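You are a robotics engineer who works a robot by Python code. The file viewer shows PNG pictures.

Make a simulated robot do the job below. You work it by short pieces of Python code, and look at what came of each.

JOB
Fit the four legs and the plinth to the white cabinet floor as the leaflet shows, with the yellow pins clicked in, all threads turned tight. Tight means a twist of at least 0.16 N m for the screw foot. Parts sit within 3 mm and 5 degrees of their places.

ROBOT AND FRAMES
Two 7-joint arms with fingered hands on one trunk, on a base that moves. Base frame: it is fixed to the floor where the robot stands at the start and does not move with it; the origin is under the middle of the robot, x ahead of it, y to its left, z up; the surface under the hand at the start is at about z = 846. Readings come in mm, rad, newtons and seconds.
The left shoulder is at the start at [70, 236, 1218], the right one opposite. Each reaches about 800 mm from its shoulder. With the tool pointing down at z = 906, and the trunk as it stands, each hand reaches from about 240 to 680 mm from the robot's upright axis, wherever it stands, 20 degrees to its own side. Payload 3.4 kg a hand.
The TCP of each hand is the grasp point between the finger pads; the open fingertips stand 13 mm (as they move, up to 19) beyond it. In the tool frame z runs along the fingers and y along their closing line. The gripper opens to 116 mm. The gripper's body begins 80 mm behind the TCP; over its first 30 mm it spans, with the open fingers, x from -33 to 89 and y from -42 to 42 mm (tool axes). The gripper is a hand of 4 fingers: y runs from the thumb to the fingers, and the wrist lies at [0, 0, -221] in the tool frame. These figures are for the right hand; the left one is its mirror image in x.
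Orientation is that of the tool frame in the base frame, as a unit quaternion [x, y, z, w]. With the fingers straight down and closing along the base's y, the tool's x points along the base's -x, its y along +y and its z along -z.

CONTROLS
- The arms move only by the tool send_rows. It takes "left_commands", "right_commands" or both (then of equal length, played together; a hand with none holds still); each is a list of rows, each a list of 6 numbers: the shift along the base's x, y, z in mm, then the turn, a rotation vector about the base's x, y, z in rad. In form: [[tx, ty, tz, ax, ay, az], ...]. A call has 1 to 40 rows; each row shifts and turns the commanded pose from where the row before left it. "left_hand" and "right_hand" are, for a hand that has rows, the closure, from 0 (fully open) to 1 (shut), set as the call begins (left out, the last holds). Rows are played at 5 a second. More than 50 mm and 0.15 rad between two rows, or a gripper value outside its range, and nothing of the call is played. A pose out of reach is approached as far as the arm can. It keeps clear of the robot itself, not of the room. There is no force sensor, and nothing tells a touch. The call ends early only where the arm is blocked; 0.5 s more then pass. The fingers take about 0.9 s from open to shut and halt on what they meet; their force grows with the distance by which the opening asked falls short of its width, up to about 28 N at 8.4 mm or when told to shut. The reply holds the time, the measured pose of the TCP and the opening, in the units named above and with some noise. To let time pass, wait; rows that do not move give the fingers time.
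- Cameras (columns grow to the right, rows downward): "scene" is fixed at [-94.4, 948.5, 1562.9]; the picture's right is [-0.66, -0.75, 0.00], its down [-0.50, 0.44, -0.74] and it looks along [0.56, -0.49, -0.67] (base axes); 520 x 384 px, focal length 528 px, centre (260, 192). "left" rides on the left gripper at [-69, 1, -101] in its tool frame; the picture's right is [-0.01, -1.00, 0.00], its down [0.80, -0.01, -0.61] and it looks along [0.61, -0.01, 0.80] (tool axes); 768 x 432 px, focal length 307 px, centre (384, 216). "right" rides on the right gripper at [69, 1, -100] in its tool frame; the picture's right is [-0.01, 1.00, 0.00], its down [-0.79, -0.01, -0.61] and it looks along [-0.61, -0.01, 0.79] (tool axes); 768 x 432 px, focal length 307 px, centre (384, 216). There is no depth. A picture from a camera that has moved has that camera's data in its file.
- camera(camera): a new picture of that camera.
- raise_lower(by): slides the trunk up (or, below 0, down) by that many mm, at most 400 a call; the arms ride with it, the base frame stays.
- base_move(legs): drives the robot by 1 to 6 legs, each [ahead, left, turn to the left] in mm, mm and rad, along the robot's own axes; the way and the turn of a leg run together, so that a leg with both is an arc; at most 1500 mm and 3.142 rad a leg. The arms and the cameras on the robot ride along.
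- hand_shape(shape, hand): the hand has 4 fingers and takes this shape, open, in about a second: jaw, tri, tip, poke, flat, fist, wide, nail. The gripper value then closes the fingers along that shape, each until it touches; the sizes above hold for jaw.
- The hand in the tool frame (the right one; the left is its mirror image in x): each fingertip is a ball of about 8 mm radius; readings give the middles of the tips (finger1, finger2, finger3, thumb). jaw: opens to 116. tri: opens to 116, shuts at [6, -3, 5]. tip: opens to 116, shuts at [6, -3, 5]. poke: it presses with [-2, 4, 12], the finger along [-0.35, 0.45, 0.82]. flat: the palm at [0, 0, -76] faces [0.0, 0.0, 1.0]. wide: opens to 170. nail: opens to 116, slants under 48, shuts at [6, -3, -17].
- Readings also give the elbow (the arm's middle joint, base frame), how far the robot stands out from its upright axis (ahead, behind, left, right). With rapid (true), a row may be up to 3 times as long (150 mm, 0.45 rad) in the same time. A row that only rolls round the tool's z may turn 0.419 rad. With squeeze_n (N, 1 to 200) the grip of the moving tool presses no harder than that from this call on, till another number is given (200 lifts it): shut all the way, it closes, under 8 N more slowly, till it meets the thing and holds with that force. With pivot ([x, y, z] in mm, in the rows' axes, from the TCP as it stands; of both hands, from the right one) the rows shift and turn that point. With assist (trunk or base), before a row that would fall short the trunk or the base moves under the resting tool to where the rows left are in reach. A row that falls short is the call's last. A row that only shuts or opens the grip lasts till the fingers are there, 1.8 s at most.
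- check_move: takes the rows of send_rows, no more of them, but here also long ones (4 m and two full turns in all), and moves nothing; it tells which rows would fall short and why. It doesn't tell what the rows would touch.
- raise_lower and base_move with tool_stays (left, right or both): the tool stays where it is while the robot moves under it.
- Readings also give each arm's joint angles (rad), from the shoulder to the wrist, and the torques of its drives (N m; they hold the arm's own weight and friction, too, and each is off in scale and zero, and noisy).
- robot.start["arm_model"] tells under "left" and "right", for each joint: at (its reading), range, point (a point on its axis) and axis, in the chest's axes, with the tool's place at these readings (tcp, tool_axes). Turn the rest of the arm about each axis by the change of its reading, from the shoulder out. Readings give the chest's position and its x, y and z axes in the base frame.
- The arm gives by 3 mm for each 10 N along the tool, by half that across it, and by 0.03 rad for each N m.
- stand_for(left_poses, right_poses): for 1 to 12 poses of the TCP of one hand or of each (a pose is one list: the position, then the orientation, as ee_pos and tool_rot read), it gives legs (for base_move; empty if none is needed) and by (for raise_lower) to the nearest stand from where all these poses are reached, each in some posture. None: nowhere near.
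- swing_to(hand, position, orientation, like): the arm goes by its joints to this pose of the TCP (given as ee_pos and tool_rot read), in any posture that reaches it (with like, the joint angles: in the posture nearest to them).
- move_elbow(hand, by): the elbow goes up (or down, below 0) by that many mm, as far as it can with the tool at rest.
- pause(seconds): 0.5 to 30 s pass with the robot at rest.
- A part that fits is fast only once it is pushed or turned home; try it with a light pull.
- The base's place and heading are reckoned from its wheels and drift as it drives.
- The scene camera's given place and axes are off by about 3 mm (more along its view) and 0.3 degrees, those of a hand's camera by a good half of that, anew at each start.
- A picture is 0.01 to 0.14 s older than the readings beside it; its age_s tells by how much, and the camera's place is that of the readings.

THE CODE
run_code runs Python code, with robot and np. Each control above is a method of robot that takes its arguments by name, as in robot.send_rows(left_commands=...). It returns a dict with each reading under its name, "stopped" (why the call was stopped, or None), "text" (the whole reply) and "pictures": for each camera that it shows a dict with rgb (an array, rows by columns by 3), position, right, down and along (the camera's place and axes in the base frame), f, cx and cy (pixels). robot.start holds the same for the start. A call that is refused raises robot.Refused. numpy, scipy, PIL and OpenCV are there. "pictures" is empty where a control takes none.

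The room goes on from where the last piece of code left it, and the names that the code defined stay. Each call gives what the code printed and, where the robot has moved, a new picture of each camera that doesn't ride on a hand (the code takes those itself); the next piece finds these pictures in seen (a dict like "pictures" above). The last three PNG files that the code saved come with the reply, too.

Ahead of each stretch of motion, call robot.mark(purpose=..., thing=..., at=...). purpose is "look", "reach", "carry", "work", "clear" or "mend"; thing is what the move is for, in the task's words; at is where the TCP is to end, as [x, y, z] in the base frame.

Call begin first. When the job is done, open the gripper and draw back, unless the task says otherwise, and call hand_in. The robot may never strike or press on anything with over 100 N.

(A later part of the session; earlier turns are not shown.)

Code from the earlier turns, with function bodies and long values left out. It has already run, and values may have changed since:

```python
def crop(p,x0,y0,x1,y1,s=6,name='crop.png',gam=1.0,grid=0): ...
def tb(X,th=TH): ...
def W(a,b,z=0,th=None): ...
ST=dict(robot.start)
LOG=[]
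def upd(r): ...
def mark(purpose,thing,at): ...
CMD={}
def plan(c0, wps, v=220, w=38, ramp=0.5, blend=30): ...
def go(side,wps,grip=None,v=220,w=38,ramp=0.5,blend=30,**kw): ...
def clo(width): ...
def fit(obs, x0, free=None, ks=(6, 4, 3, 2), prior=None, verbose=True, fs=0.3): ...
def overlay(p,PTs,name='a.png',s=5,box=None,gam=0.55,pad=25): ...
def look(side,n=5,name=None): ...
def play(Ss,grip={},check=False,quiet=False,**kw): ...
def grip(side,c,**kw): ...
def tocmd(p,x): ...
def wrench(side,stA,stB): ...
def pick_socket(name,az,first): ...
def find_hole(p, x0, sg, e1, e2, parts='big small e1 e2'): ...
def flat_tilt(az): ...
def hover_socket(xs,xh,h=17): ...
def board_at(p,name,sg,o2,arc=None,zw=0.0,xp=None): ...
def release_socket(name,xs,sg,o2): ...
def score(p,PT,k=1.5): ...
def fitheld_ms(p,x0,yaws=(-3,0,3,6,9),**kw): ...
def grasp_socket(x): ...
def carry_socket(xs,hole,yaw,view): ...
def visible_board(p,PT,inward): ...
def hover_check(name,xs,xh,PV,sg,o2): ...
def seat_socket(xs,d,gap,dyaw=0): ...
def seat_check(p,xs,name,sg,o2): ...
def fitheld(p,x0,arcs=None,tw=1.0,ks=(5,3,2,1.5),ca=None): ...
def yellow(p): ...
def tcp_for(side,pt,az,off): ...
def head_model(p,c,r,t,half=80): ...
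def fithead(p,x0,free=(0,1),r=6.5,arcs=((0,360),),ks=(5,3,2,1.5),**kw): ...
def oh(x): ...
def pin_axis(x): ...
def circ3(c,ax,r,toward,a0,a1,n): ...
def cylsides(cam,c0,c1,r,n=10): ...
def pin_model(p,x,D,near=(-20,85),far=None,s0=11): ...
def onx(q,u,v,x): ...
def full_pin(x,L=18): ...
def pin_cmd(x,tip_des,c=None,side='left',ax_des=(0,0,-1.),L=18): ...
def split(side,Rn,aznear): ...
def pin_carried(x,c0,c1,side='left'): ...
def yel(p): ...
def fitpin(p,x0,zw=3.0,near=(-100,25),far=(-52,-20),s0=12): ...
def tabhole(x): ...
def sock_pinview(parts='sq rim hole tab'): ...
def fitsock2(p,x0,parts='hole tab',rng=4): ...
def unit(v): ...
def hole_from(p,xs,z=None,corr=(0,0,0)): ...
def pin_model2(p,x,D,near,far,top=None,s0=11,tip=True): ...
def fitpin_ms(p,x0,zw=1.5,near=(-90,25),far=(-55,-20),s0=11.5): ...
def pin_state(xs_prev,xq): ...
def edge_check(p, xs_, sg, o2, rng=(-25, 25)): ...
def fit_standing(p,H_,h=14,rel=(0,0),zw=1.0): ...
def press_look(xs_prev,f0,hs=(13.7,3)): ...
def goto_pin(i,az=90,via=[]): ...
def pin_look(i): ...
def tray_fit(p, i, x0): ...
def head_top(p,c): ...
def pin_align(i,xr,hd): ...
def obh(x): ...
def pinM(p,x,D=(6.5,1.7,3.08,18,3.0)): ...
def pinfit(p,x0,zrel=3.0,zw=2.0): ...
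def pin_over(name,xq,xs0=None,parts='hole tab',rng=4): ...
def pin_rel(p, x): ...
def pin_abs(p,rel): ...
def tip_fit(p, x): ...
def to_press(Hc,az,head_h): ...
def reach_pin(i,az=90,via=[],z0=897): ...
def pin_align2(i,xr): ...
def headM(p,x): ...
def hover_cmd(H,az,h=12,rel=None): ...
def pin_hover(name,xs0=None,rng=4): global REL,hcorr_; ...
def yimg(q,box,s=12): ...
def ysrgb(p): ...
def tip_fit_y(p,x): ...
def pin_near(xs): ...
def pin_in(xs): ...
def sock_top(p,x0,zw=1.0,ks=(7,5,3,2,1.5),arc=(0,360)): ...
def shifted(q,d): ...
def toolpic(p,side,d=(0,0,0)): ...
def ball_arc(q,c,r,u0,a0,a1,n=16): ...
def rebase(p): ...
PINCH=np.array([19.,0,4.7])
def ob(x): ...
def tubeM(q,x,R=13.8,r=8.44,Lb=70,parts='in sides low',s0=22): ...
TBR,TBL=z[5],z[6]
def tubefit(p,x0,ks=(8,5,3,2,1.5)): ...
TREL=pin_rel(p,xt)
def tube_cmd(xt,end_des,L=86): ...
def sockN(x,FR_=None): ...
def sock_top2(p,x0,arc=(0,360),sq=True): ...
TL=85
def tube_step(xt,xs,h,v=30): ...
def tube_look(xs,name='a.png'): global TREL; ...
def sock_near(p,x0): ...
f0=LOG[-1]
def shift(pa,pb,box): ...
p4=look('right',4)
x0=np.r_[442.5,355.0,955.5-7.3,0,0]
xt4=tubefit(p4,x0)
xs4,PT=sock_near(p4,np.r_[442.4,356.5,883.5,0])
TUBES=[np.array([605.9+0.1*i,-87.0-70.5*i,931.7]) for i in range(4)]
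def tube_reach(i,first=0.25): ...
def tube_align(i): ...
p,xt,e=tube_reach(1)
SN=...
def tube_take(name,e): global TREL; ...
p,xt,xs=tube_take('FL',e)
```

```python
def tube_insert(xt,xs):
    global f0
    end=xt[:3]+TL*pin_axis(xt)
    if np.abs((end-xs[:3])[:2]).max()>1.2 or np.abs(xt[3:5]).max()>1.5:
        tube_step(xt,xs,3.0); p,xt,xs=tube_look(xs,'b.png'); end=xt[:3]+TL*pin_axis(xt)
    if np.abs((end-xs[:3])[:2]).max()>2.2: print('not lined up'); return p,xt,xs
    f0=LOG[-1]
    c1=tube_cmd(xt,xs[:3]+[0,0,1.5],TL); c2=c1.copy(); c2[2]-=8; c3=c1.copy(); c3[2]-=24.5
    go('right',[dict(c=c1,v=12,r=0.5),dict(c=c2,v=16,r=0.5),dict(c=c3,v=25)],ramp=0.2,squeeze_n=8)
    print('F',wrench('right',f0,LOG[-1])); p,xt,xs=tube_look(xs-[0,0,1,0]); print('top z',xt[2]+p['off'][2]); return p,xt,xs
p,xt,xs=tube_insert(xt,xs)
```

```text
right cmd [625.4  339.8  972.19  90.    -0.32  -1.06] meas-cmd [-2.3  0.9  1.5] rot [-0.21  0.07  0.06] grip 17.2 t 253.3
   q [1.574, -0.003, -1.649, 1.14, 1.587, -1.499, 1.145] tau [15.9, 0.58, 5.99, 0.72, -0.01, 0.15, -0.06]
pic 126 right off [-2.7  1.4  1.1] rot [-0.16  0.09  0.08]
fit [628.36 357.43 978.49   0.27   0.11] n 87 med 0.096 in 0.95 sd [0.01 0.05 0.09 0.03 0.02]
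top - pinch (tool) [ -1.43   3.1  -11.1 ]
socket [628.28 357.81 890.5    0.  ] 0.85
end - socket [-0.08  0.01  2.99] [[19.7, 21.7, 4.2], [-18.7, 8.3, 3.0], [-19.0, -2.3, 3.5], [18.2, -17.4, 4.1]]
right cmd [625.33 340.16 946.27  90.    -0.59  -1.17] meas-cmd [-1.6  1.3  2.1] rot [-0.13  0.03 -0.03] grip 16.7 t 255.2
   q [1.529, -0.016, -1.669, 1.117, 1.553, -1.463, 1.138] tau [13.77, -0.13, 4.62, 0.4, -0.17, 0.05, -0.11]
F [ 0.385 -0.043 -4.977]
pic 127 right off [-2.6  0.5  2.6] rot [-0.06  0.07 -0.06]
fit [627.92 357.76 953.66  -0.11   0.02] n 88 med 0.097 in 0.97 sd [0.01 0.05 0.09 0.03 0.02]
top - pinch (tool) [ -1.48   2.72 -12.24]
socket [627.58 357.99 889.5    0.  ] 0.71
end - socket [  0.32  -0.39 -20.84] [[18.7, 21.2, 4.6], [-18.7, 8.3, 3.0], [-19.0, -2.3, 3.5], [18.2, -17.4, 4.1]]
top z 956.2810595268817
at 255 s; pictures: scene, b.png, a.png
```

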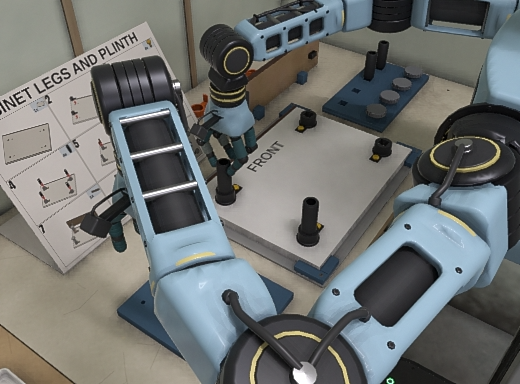

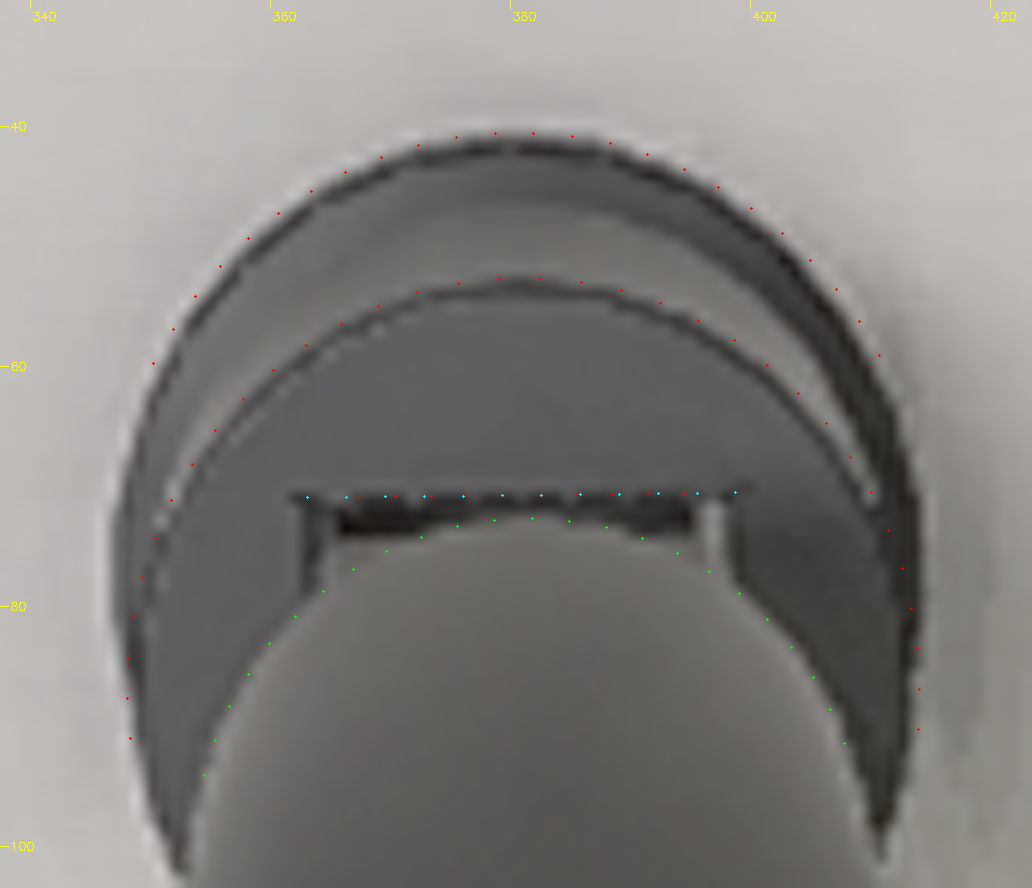

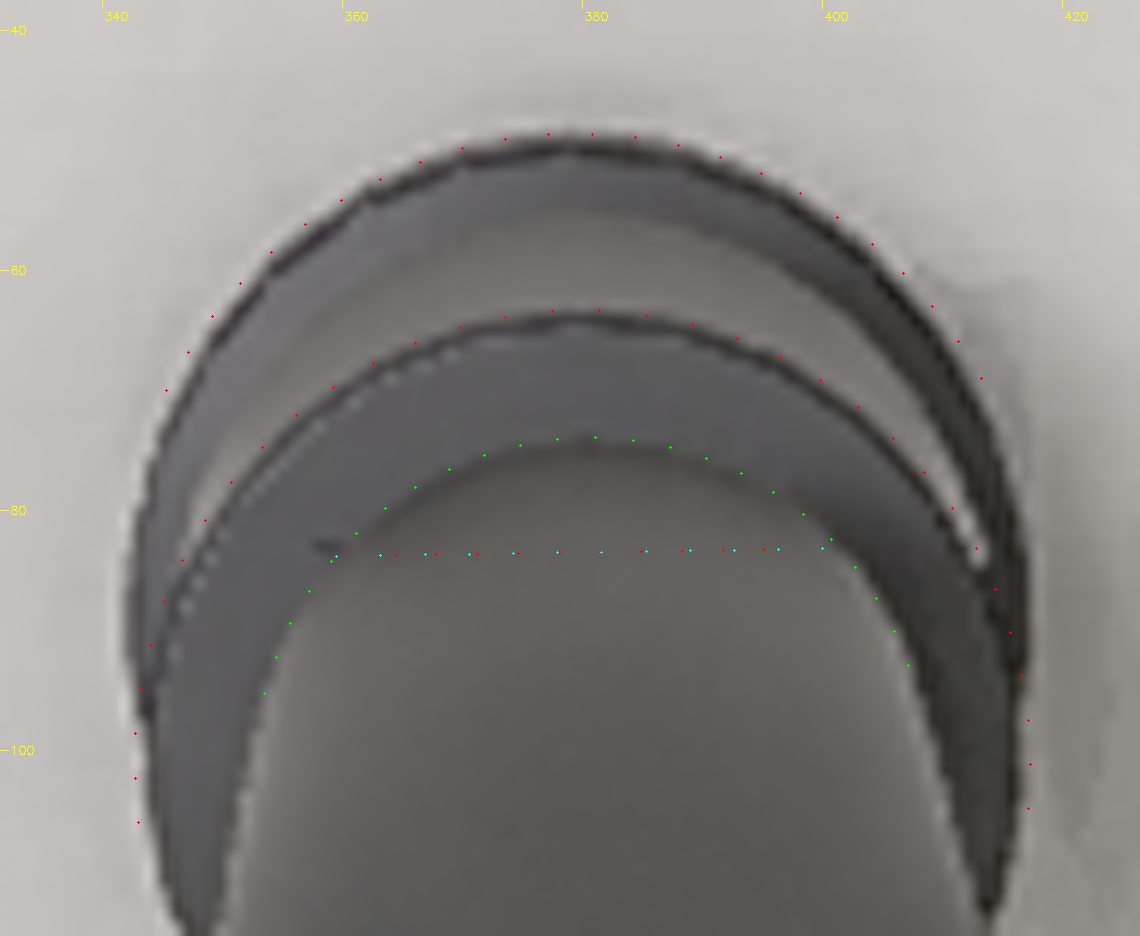

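```python
def tube_reach(i):
    c=CMD['right']; t=tcp_for('right',TUBES[i]-[0,0,11],90,PINCH)
    wps=[dict(c=[c[0],c[1],990,90,0,0],v=110,r=22),dict(c=[t[0],t[1],985,90,0,0],r=28),dict(c=[*t,90,0,0],v=90)]
    S=plan(c,wps,v=230,w=41,ramp=0.5); S=np.r_[S[:1],S]; r=play({'right':S},check=True,quiet=True)
    assert 'every row is in reach' in r['text'], r['text']
    mark('reach','tube',W(*t)); play({'right':S},{'right':clo(40)},squeeze_n=8); print('elbow',tb(np.array(ST['right_elbow'])))
    return tube_align(i)
p,xt,e=tube_reach(2)
```

```text
20 rows: every row is in reach
right fingertips at the last pose, as now bent (base frame): [[662.0, -69.0, 922.0], [660.0, -108.0, 923.0], [648.0, -111.0, 923.0], [626.0, -78.0, 922.0]]
right cmd [ 606.1 -247.   925.4   90.     0.     0. ] meas-cmd [-1.2 -0.2  0.3] rot [-0.07  0.09 -0.03] grip 41.7 t 261.4
   q [1.435, 1.243, -1.621, 1.19, 1.595, -1.388, -0.052] tau [10.64, 1.76, 6.82, 0.08, 0.04, 0.01, -0.16]
elbow [ 305.334 -200.626 1204.   ]
pic 128 right off [-1.8 -0.6  0.1] rot [-0.03  0.08 -0.06]
fit [ 606.49 -225.16  931.62   -0.04   -0.08] n 87 med 0.109 in 0.98 sd [0.02 0.05 0.09 0.04 0.03]
top - pinch [ 0.38  2.84 10.94]
at 261 s; pictures: scene, a.png
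```

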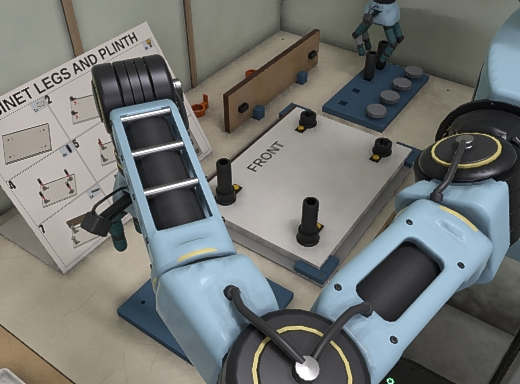

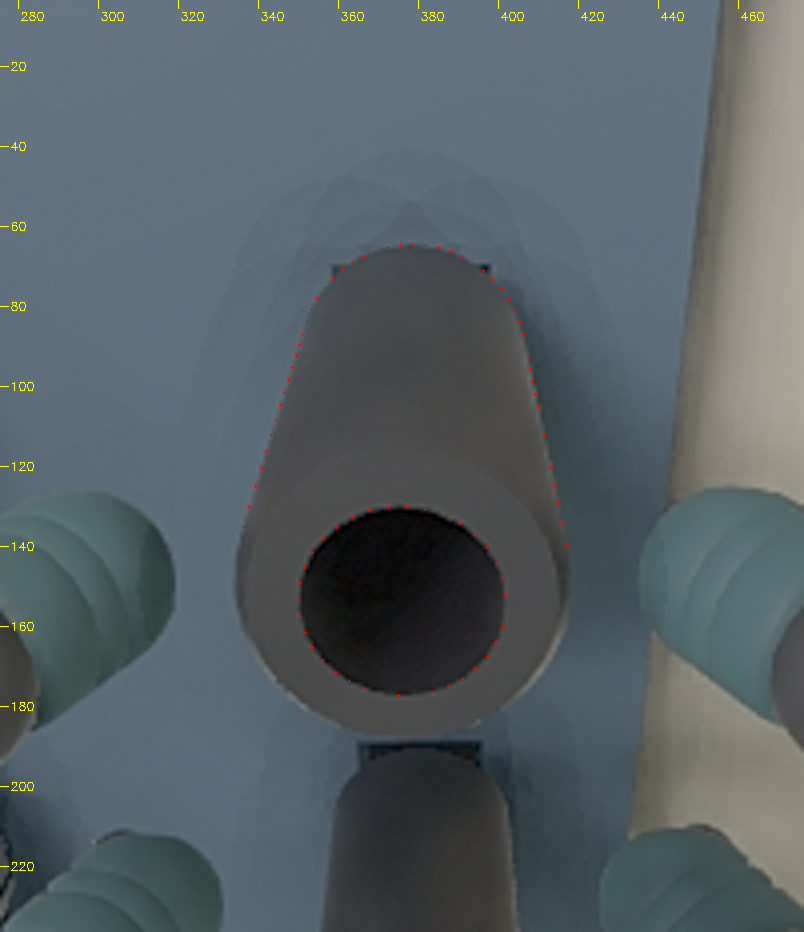

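```python
def tube_center(i,e):
    if abs(e[1]-0.6)>0.9 or abs(e[0]-1.5)>2:
        c=CMD['right'].copy(); c[0]+=e[0]-1.5; c[1]+=e[1]-0.6; go('right',[c],v=15,ramp=0.2,quiet=True)
        p,xt,e=tube_align(i)
    return e
e=tube_center(2,e)
p,xt,xs=tube_take('BR',e)
```

```text
pic 129 right off [-0.3  0.4 -0.6] rot [-0.01  0.15 -0.04]
fit [ 605.37 -226.29  931.87    0.01    0.01] n 88 med 0.107 in 1.0 sd [0.01 0.04 0.09 0.03 0.03]
top - pinch [ 0.39 -0.54 11.17]
right cmd [ 604.98 -244.76  925.4    90.      0.      0.  ] meas-cmd [ 0.9  1.5 -1.1] rot [-0.07  0.09 -0.03] grip 22.7 t 263.9
   q [1.433, 1.246, -1.62, 1.204, 1.593, -1.386, -0.04] tau [10.8, 1.18, 6.78, 0.16, -0.03, 0.14, -0.1]
[[18.8, 22.6, 3.8], [-19.3, 13.2, 5.0], [-19.1, -13.4, 4.0], [18.5, -20.9, 4.1]]
13 rows: every row is in reach
right fingertips at the last pose, as now bent (base frame): [[436.0, 160.0, 973.0], [437.0, 121.0, 973.0], [412.0, 115.0, 973.0], [393.0, 149.0, 973.0]]
right cmd [439.3   29.34 976.03  90.     0.     0.  ] meas-cmd [0.2 1.  2. ] rot [-0.07  0.09 -0.03] grip 0.3 t 267.8
   q [1.559, 1.415, -1.641, 2.464, 1.506, -1.522, 1.054] tau [6.3, 0.68, 4.91, 0.49, -0.06, 0.22, -0.1]
pic 130 right off [-0.8  0.8  1.4] rot [-0.05  0.06 -0.04]
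fit [442.13  42.33 971.75   2.03   0.31] n 37 med 0.392 in 0.73 sd [0.16 0.48 1.04 0.36 0.28]
top - pinch (tool) [-6.    2.82 -0.43]
socket [440.81  48.49 890.5    0.  ] 0.78
end - socket [ 0.87 -3.14 -3.7 ] [[19.0, 6.4, 5.2], [-18.8, 6.1, 4.7], [-18.6, -4.8, 5.3], [19.5, -4.4, 4.0]]
at 268 s; pictures: scene, a.png
```

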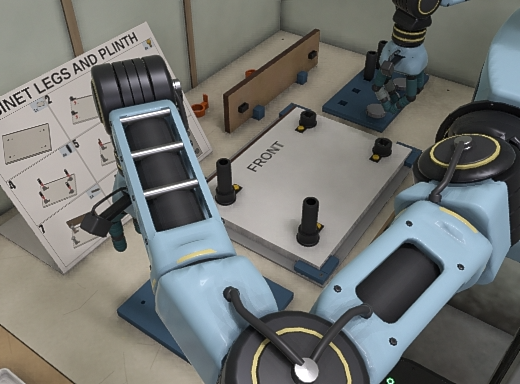

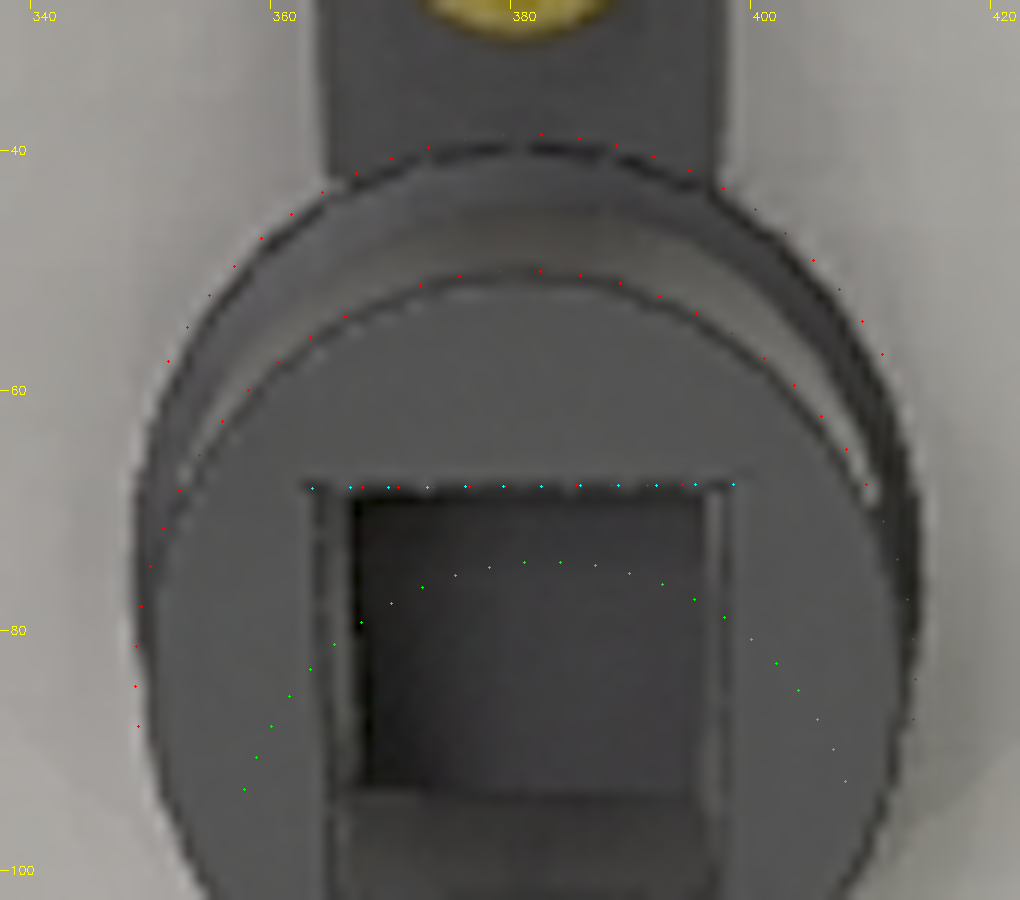

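```python
crop(p,0,0,768,432,s=2,name='a.png',gam=0.65,grid=50)
ps=look('scene',6); crop(ps,290,0,460,180,s=6,name='b.png',gam=0.6)
for s in LOG[-14:]: print(round(s['clock'],1),s['right_grip_width'],s['right_fingertips'][0],s['right_fingertips'][3],s['right_fingertips'][1][1],s['right_fingertips'][2][1])
print(LOG[-2]['text'][:600])
```

```text
234.7 13.1 [18.7, 20.6, 5.2] [19.1, -17.7, 4.9] 6.8 -5.9
236.8 13.8 [19.4, 19.5, 3.3] [18.8, -17.2, 3.5] 5.2 -5.0
238.0 14.0 [19.4, 19.5, 3.3] [19.1, -15.3, 4.2] 5.2 -5.0
239.2 12.3 [19.4, 19.5, 3.3] [19.0, -18.3, 4.3] 5.7 -5.1
241.1 13.7 [18.7, 18.9, 3.9] [17.8, -15.2, 3.4] 4.4 -4.5
246.0 40.2 [19.2, 28.3, 4.0] [19.2, -27.7, 4.5] 28.3 -28.0
247.5 19.0 [19.1, 23.6, 4.0] [19.1, -19.3, 4.1] 13.5 -9.0
252.5 17.2 [19.7, 21.7, 4.2] [18.2, -17.4, 4.1] 8.3 -2.3
253.3 17.2 [19.7, 21.7, 4.2] [18.2, -17.4, 4.1] 8.3 -2.3
255.2 16.7 [18.7, 21.2, 4.6] [18.2, -17.4, 4.1] 8.3 -2.3
261.4 41.7 [19.0, 29.7, 3.9] [19.7, -27.9, 4.2] 27.7 -28.2
262.4 41.7 [19.0, 29.7, 3.9] [19.7, -27.9, 4.2] 27.7 -28.2
263.9 22.7 [18.8, 22.6, 3.8] [18.5, -20.9, 4.1] 13.2 -13.4
267.8 0.3 [19.0, 6.4, 5.2] [19.5, -4.4, 4.0] 6.1 -4.8
clock: 263.9
left_ee_pos: [317.1, 749.6, 1071.0]
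left_tool_rot: [0.793, -0.609, -0.001, -0.001]
left_grip_width: 89.7
left_shape: nail
left_fingertips: [[-19.2, 53.0, 4.5], [20.0, 53.1, 5.1], [20.0, -53.3, 5.1], [-18.9, -53.1, 5.0]]
left_joint angles: [1.255, 1.546, -1.004, 2.126, -1.447, 1.787, 0.604]
left_joint torques: [6.53, 2.52, 5.14, -0.72, -0.01, -0.01, 0.02]
left_elbow: [24.0, 821.3, 1224.4]
right_ee_pos: [646.7, -89.5, 924.3]
right_tool_rot: [0.616, 0.788, -0.001, 0.0]
right_grip_width: 22.7
right_shape: jaw
right_fingertips: [[18.8, 22.6, 3.8], [-19.3, 13.2, 5.0], [-19.1, -13.4, 4.0
at 268 s; pictures: a.png, b.png
```

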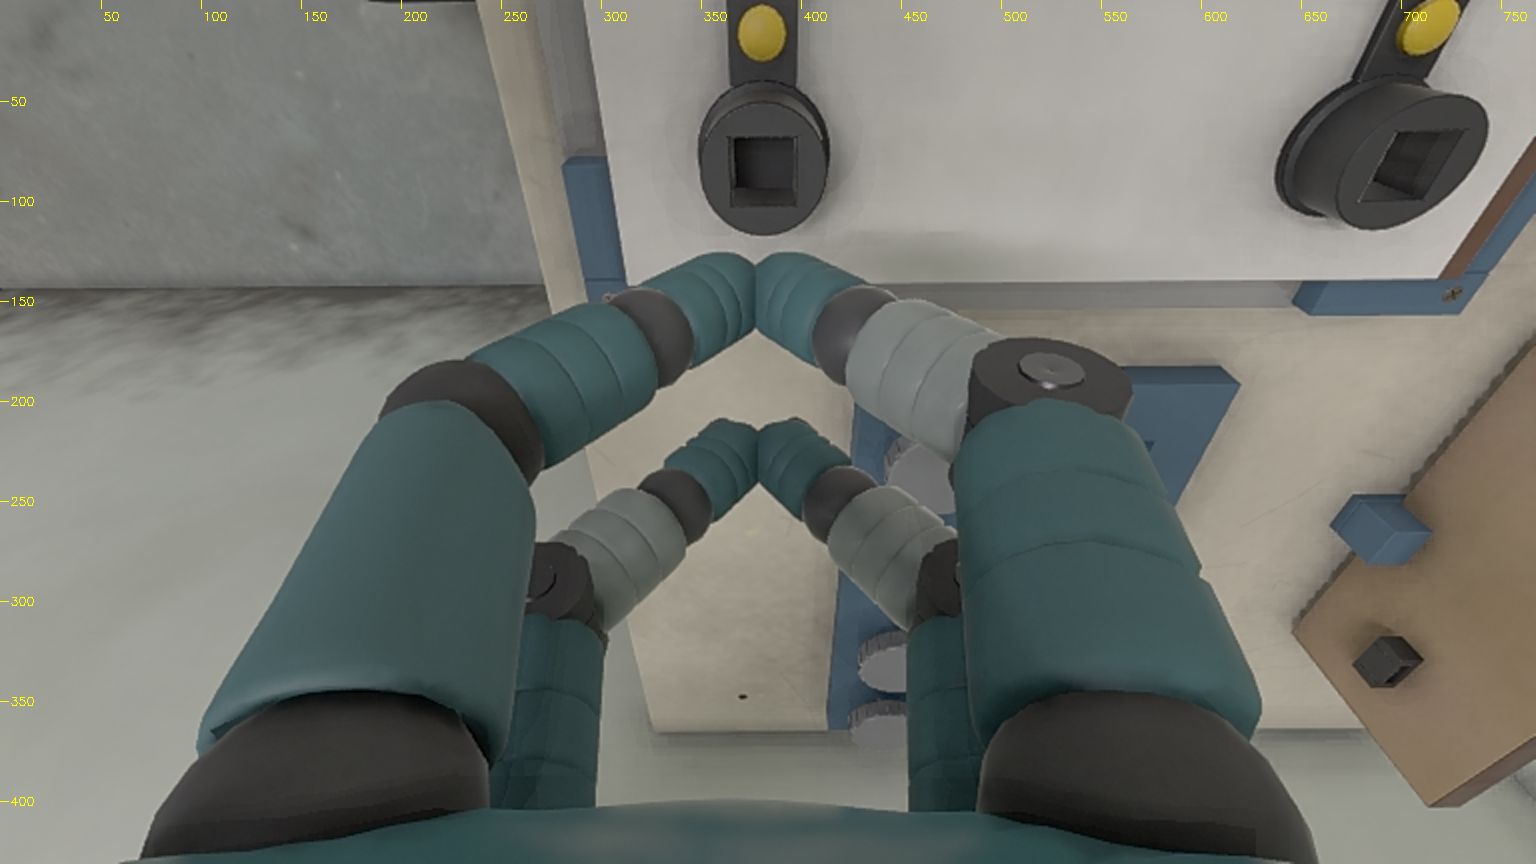

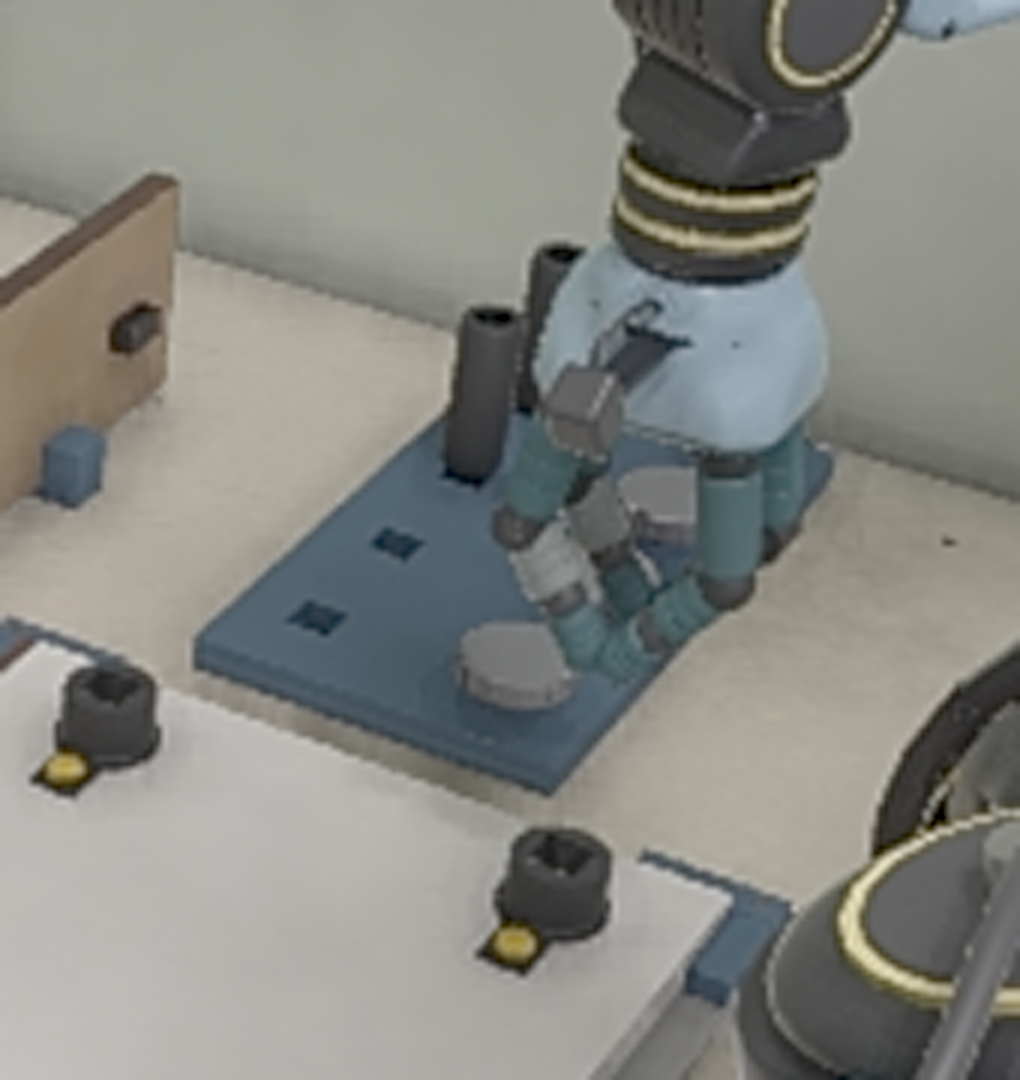

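```python
SN['BR'][:2]=xs[:2]
c=CMD['right']; t=tcp_for('right',np.array([605.0,-226.3,920.7]),90,PINCH)
wps=[dict(c=[t[0],t[1],978,90,0,0],r=28),dict(c=[*t,90,0,0],v=90)]
mark('mend','tube',W(*t)); go('right',wps,grip=clo(38),v=230,squeeze_n=8)
p,xt,e=tube_align(2); e=tube_center(2,e)
def close_wait(side,sq,near_max,far_max=15,tries=3):
    for k in range(tries):
        grip(side,1.0,squeeze_n=sq,quiet=True) if k==0 else upd(robot.pause(seconds=0.5))
        f=np.array(ST[side+'_fingertips']); near,far=f[0,1]-f[3,1],f[1,1]-f[2,1]; print('t',ST['clock'],'near',round(near,1),'far',round(far,1))
        if near<near_max and far<far_max: return True
    return False
print(close_wait('right',8,41))
```

```text
right cmd [ 605.  -245.3  925.4   90.     0.     0. ] meas-cmd [-1.   0.7  1.6] rot [ 0.02  0.16 -0.03] grip 38.4 t 270.7
   q [1.456, 1.253, -1.644, 1.216, 1.6, -1.386, -0.037] tau [10.17, 1.51, 6.23, 0.35, 0.0, 0.18, -0.11]
pic 132 right off [-2.5  0.6  0.8] rot [ 0.    0.19 -0.06]
fit [ 607.39 -226.75  931.3    -0.04   -0.04] n 88 med 0.093 in 0.97 sd [0.01 0.04 0.08 0.03 0.02]
top - pinch [ 2.39 -0.45 10.6 ]
pic 133 right off [-1.8  0.8 -0.2] rot [ 0.01  0.11 -0.03]
fit [ 607.29 -226.68  931.73    0.03   -0.06] n 88 med 0.112 in 1.0 sd [0.01 0.05 0.09 0.04 0.03]
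top - pinch [ 1.4   0.67 11.03]
t 273.0 near 44.3 far 19.2
t 273.5 near 40.3 far 13.5
True
at 274 s; pictures: scene, a.png
```

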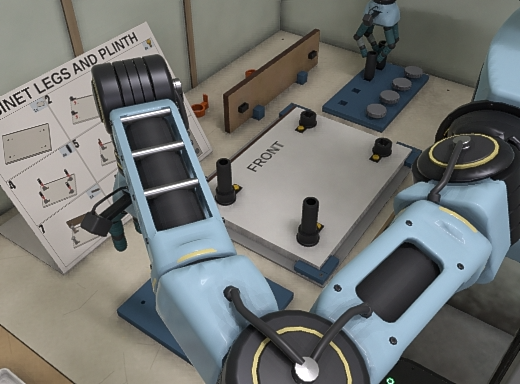

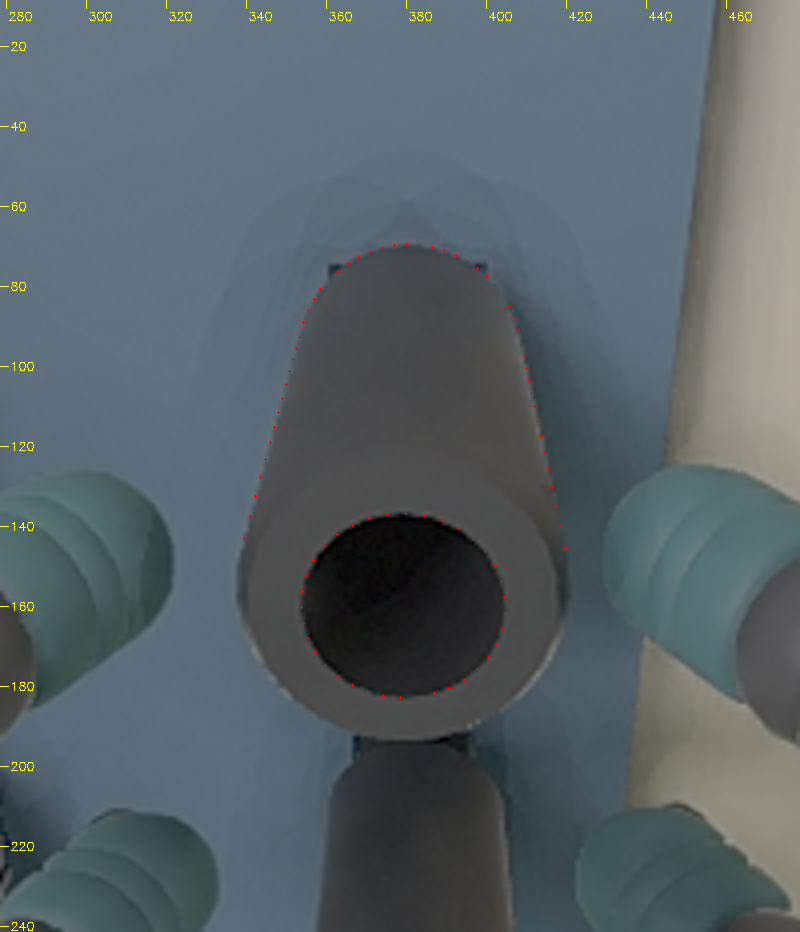

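```python
def tube_carry(name,e):
    global TREL
    TREL=(PINCH+[e[1]-0.5,2.2,-e[2]],np.array([0,0,1.]))
    c0=CMD['right'].copy(); t=tcp_for('right',SN[name][:3]+[0,0,6],90,TREL[0]+[0,0,TL]); cT=np.r_[t,90,0,0]
    wps=[dict(c=[c0[0],c0[1],c0[2]+22,90,0,0],v=70,r=3),dict(c=[c0[0],c0[1]+4,1000,90,0,0],v=150,r=28),dict(c=[cT[0],cT[1]-4,1002,90,0,0],r=20),dict(c=cT,v=80)]
    S=plan(c0,wps,v=210,w=41,ramp=0.55); r=play({'right':S},check=True,quiet=True); assert 'every row is in reach' in r['text'], r['text']
    mark('carry','tube',W(*(t-[0,0,27]))); play({'right':S},squeeze_n=7)
    return tube_look(SN[name])
p,xt,xs=tube_carry('BR',e)
```

```text
14 rows: every row is in reach
right fingertips at the last pose, as now bent (base frame): [[433.0, 159.0, 970.0], [427.0, 119.0, 972.0], [415.0, 115.0, 972.0], [394.0, 149.0, 971.0]]
right cmd [438.61  29.32 975.17  90.     0.     0.  ] meas-cmd [ 0.6  1.2 -0.8] rot [-0.23  0.11 -0.03] grip 16.1 t 276.9
   q [1.574, 1.415, -1.665, 2.468, 1.499, -1.515, 1.056] tau [6.24, 0.35, 4.94, 0.9, -0.1, 0.22, -0.13]
pic 134 right off [-1.4  0.7 -0.6] rot [-0.14  0.11 -0.09]
fit [438.19  48.16 981.39   0.04  -0.84] n 87 med 0.1 in 0.97 sd [0.01 0.04 0.09 0.03 0.02]
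top - pinch (tool) [ -0.18  -0.46 -10.97]
socket [440.68  48.33 890.5    0.  ] 0.75
end - socket [-1.25 -0.11  5.9 ] [[18.8, 18.7, 3.5], [-18.8, 5.0, 4.2], [-18.8, -8.5, 4.1], [19.2, -21.3, 5.1]]
at 277 s; pictures: scene, a.png
```

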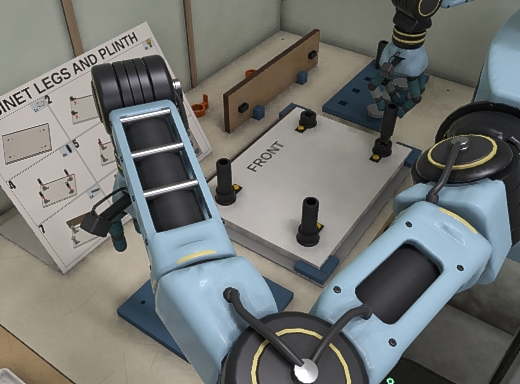

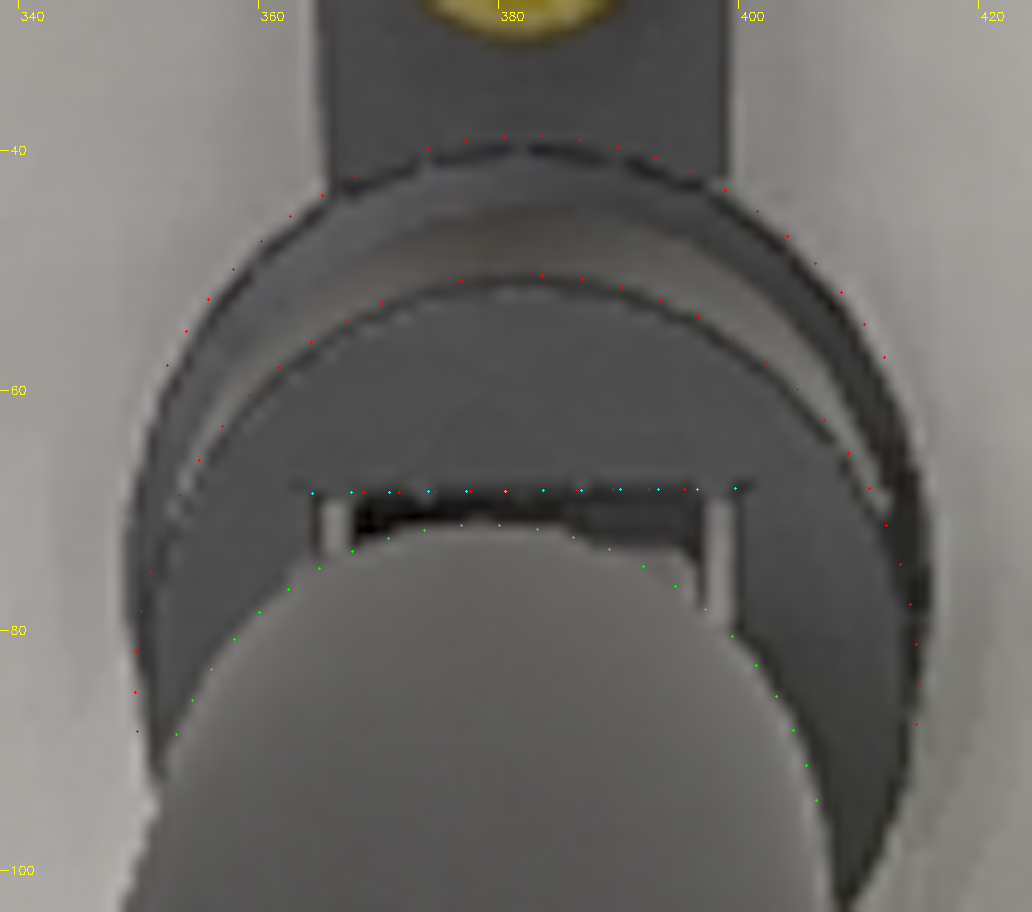

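```python
def tube_insert(xt,xs,tol=1.6):
    global f0
    end=xt[:3]+TL*pin_axis(xt)
    if np.abs((end-xs[:3])[:2]).max()>tol or np.abs(xt[3:5]).max()>1.5:
        tube_step(xt,xs,3.0); p,xt,xs=tube_look(xs,'b.png'); end=xt[:3]+TL*pin_axis(xt)
    if np.abs((end-xs[:3])[:2]).max()>2.2: print('not lined up'); return p,xt,xs
    f0=LOG[-1]
    c1=tube_cmd(xt,xs[:3]+[0,0,1.5],TL); c2=c1.copy(); c2[2]-=8; c3=c1.copy(); c3[2]-=24.0
    go('right',[dict(c=c1,v=12,r=0.5),dict(c=c2,v=16,r=0.5),dict(c=c3,v=25)],ramp=0.2,squeeze_n=8)
    print('F',wrench('right',f0,LOG[-1])); p,xt,xs=tube_look(xs-[0,0,1,0]); print('top z',xt[2]+p['off'][2]); return p,xt,xs
p,xt,xs=tube_insert(xt,xs)
```

```text
right cmd [441.01  29.49 946.78  90.    -0.04   0.84] meas-cmd [-0.5  1.8  0. ] rot [ 0.05 -0.11  0.06] grip 17.1 t 279.2
   q [1.508, 1.386, -1.705, 2.428, 1.426, -1.457, 1.054] tau [5.9, 1.0, 5.06, 0.79, 0.1, 0.17, -0.1]
F [-0.796 -0.187  0.296]
pic 135 right off [-0.1  1.5 -0. ] rot [ 0.09 -0.04  0.  ]
fit [440.56  47.47 955.46  -0.19   0.17] n 85 med 0.144 in 0.95 sd [0.02 0.07 0.13 0.07 0.04]
top - pinch (tool) [ -1.01  -0.57 -13.36]
socket [440.34  46.98 889.5    0.  ] 0.78
end - socket [ -0.04   0.2  -19.04] [[18.8, 18.7, 3.5], [-18.8, 5.0, 4.2], [-18.8, -8.5, 4.1], [18.9, -19.7, 3.6]]
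top z 955.4608643912218
at 279 s; pictures: scene, a.png
```

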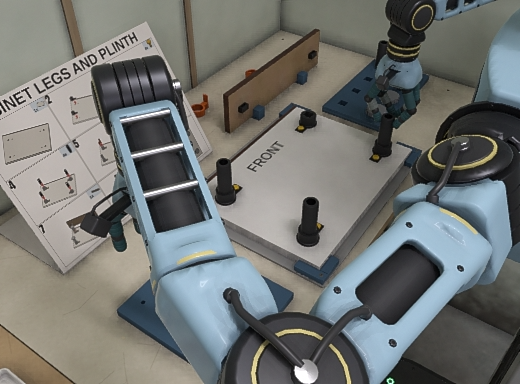

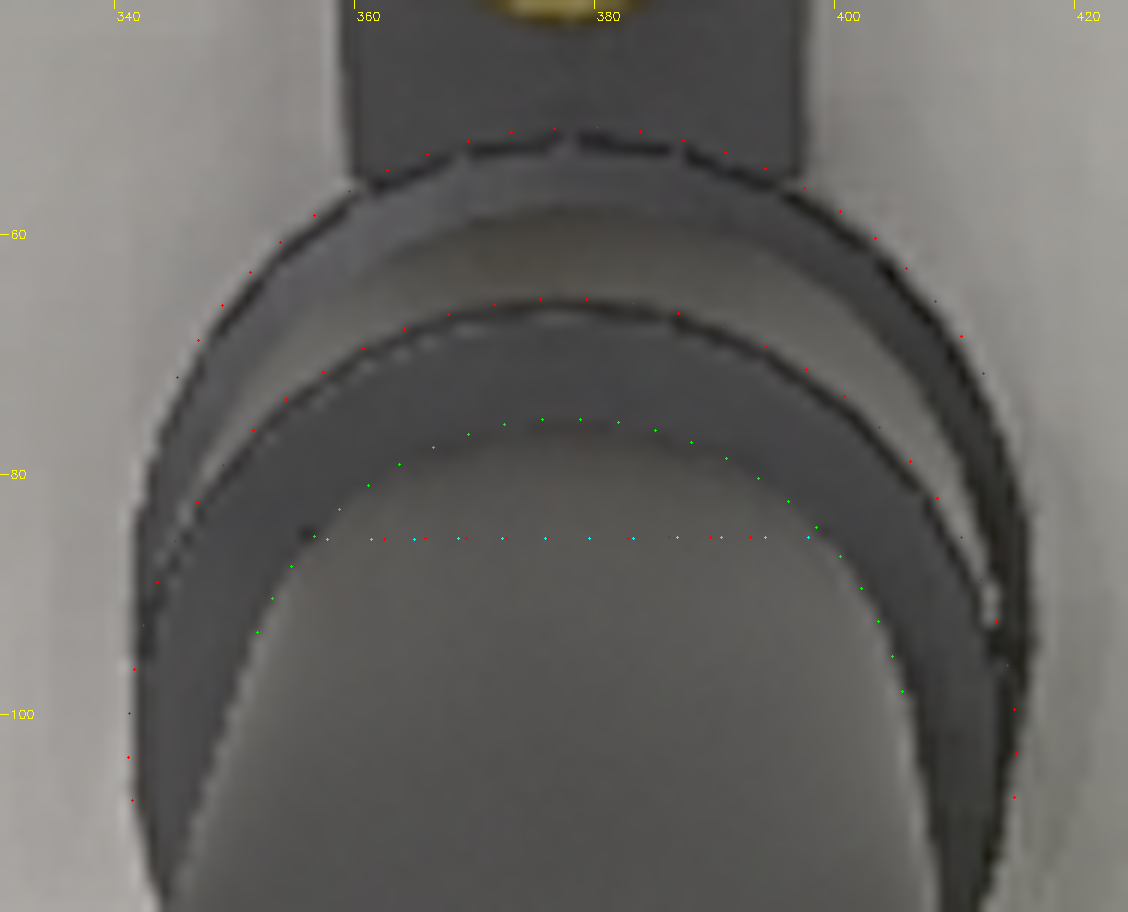

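```python
TUBES[3]=np.array([606.3,-296.3,931.6])
p,xt,e=tube_reach(3); e=tube_center(3,e)
if close_wait('right',8,41):
    SN['FR'][:2]=[626.8,47.8]
    p,xt,xs=tube_carry('FR',e)
```

```text
15 rows: every row is in reach
right fingertips at the last pose, as now bent (base frame): [[678.0, -135.0, 922.0], [673.0, -176.0, 922.0], [662.0, -178.0, 922.0], [640.0, -145.0, 922.0]]
right cmd [ 606.3 -315.3  925.3   90.     0.     0. ] meas-cmd [-0.5  1.1 -0.7] rot [-0.12  0.34  0.13] grip 40.3 t 284.3
   q [1.431, 1.148, -1.62, 0.829, 1.648, -1.401, -0.323] tau [11.56, 2.28, 5.03, 0.54, 0.05, 0.1, -0.19]
elbow [ 327.06  -192.027 1196.9  ]
pic 136 right off [-1.   1.1  0.3] rot [-0.06  0.29  0.08]
fit [ 605.58 -297.54  931.46   -0.04    0.07] n 88 med 0.097 in 0.95 sd [0.01 0.04 0.08 0.03 0.02]
top - pinch [-0.68 -1.23 10.88]
pic 137 right off [-1.   2.2  0.5] rot [-0.09  0.21  0.02]
fit [ 605.23 -298.09  931.06   -0.06   -0.02] n 88 med 0.131 in 1.0 sd [0.02 0.06 0.11 0.05 0.03]
top - pinch [ 1.13  0.05 10.49]
t 286.5 near 43.5 far 16.3
t 287.0 near 43.2 far 13.6
t 287.5 near 39.3 far 10.3
14 rows: every row is in reach
right fingertips at the last pose, as now bent (base frame): [[613.0, 204.0, 972.0], [608.0, 164.0, 971.0], [598.0, 161.0, 971.0], [575.0, 194.0, 972.0]]
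right cmd [624.6   29.25 975.71  90.     0.     0.  ] meas-cmd [-0.4  2.6  0.3] rot [-0.12  0.34  0.06] grip 13.8 t 291.0
   q [1.552, 0.923, -1.602, 1.67, 1.553, -1.527, 0.749] tau [13.04, 0.76, 7.33, -0.33, 0.05, 0.19, -0.16]
pic 138 right off [-1.9  2.7  1.3] rot [-0.04  0.27 -0.01]
fit [625.73  47.68 981.12  -0.02   0.34] n 87 med 0.115 in 0.97 sd [0.02 0.05 0.1  0.04 0.03]
top - pinch (tool) [ -0.57   1.1  -10.12]
socket [626.71  46.58 890.5    0.  ] 0.68
end - socket [-1.49  1.06  5.62] [[19.0, 20.9, 5.1], [-19.2, 5.7, 4.5], [-19.1, -6.1, 5.0], [19.0, -19.4, 2.9]]
at 291 s; pictures: scene, a.png
```

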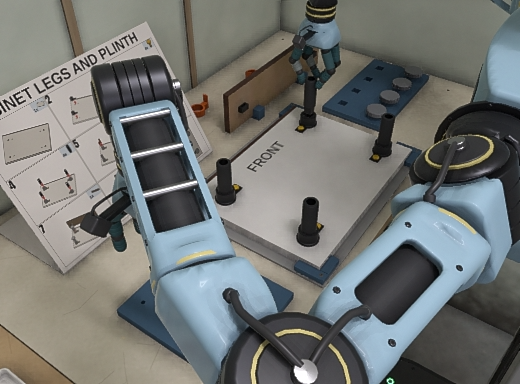

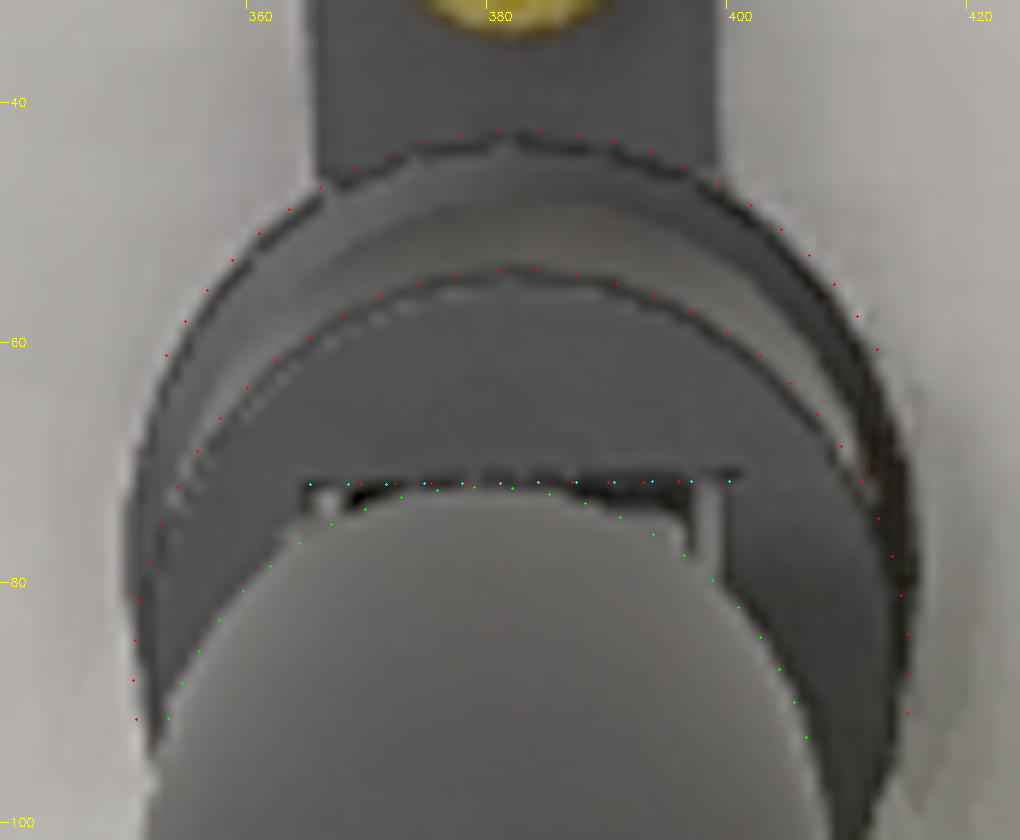

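```python
xs[1]+=0.3
p,xt,xs=tube_insert(xt,xs); crop(p,0,0,768,432,s=2,name='b.png',gam=0.65,grid=50)
print(ST['stands out'])
```

```text
right cmd [625.61  28.45 947.58  90.     0.02  -0.34] meas-cmd [-0.2  1.4  0.3] rot [-0.17 -0.21  0.22] grip 13.9 t 293.3
   q [1.497, 0.918, -1.62, 1.66, 1.508, -1.463, 0.747] tau [11.14, 0.79, 5.96, 0.54, 0.04, 0.16, -0.12]
F [-0.361  0.239 -4.044]
pic 139 right off [-0.9  1.9  0.9] rot [-0.13 -0.18  0.14]
fit [626.42  46.65 954.7    0.01   0.04] n 81 med 0.116 in 0.94 sd [0.02 0.05 0.1  0.05 0.03]
top - pinch (tool) [ -0.81   0.91 -11.85]
socket [626.12  46.55 889.5    0.  ] 0.75
end - socket [  0.23   0.12 -19.8 ] [[19.2, 19.7, 3.6], [-19.2, 5.7, 4.5], [-19.1, -6.1, 5.0], [19.0, -19.4, 2.9]]
top z 955.5816133214694
[562.0, 263.0, 574.0, 501.0]
at 293 s; pictures: scene, a.png, b.png
```

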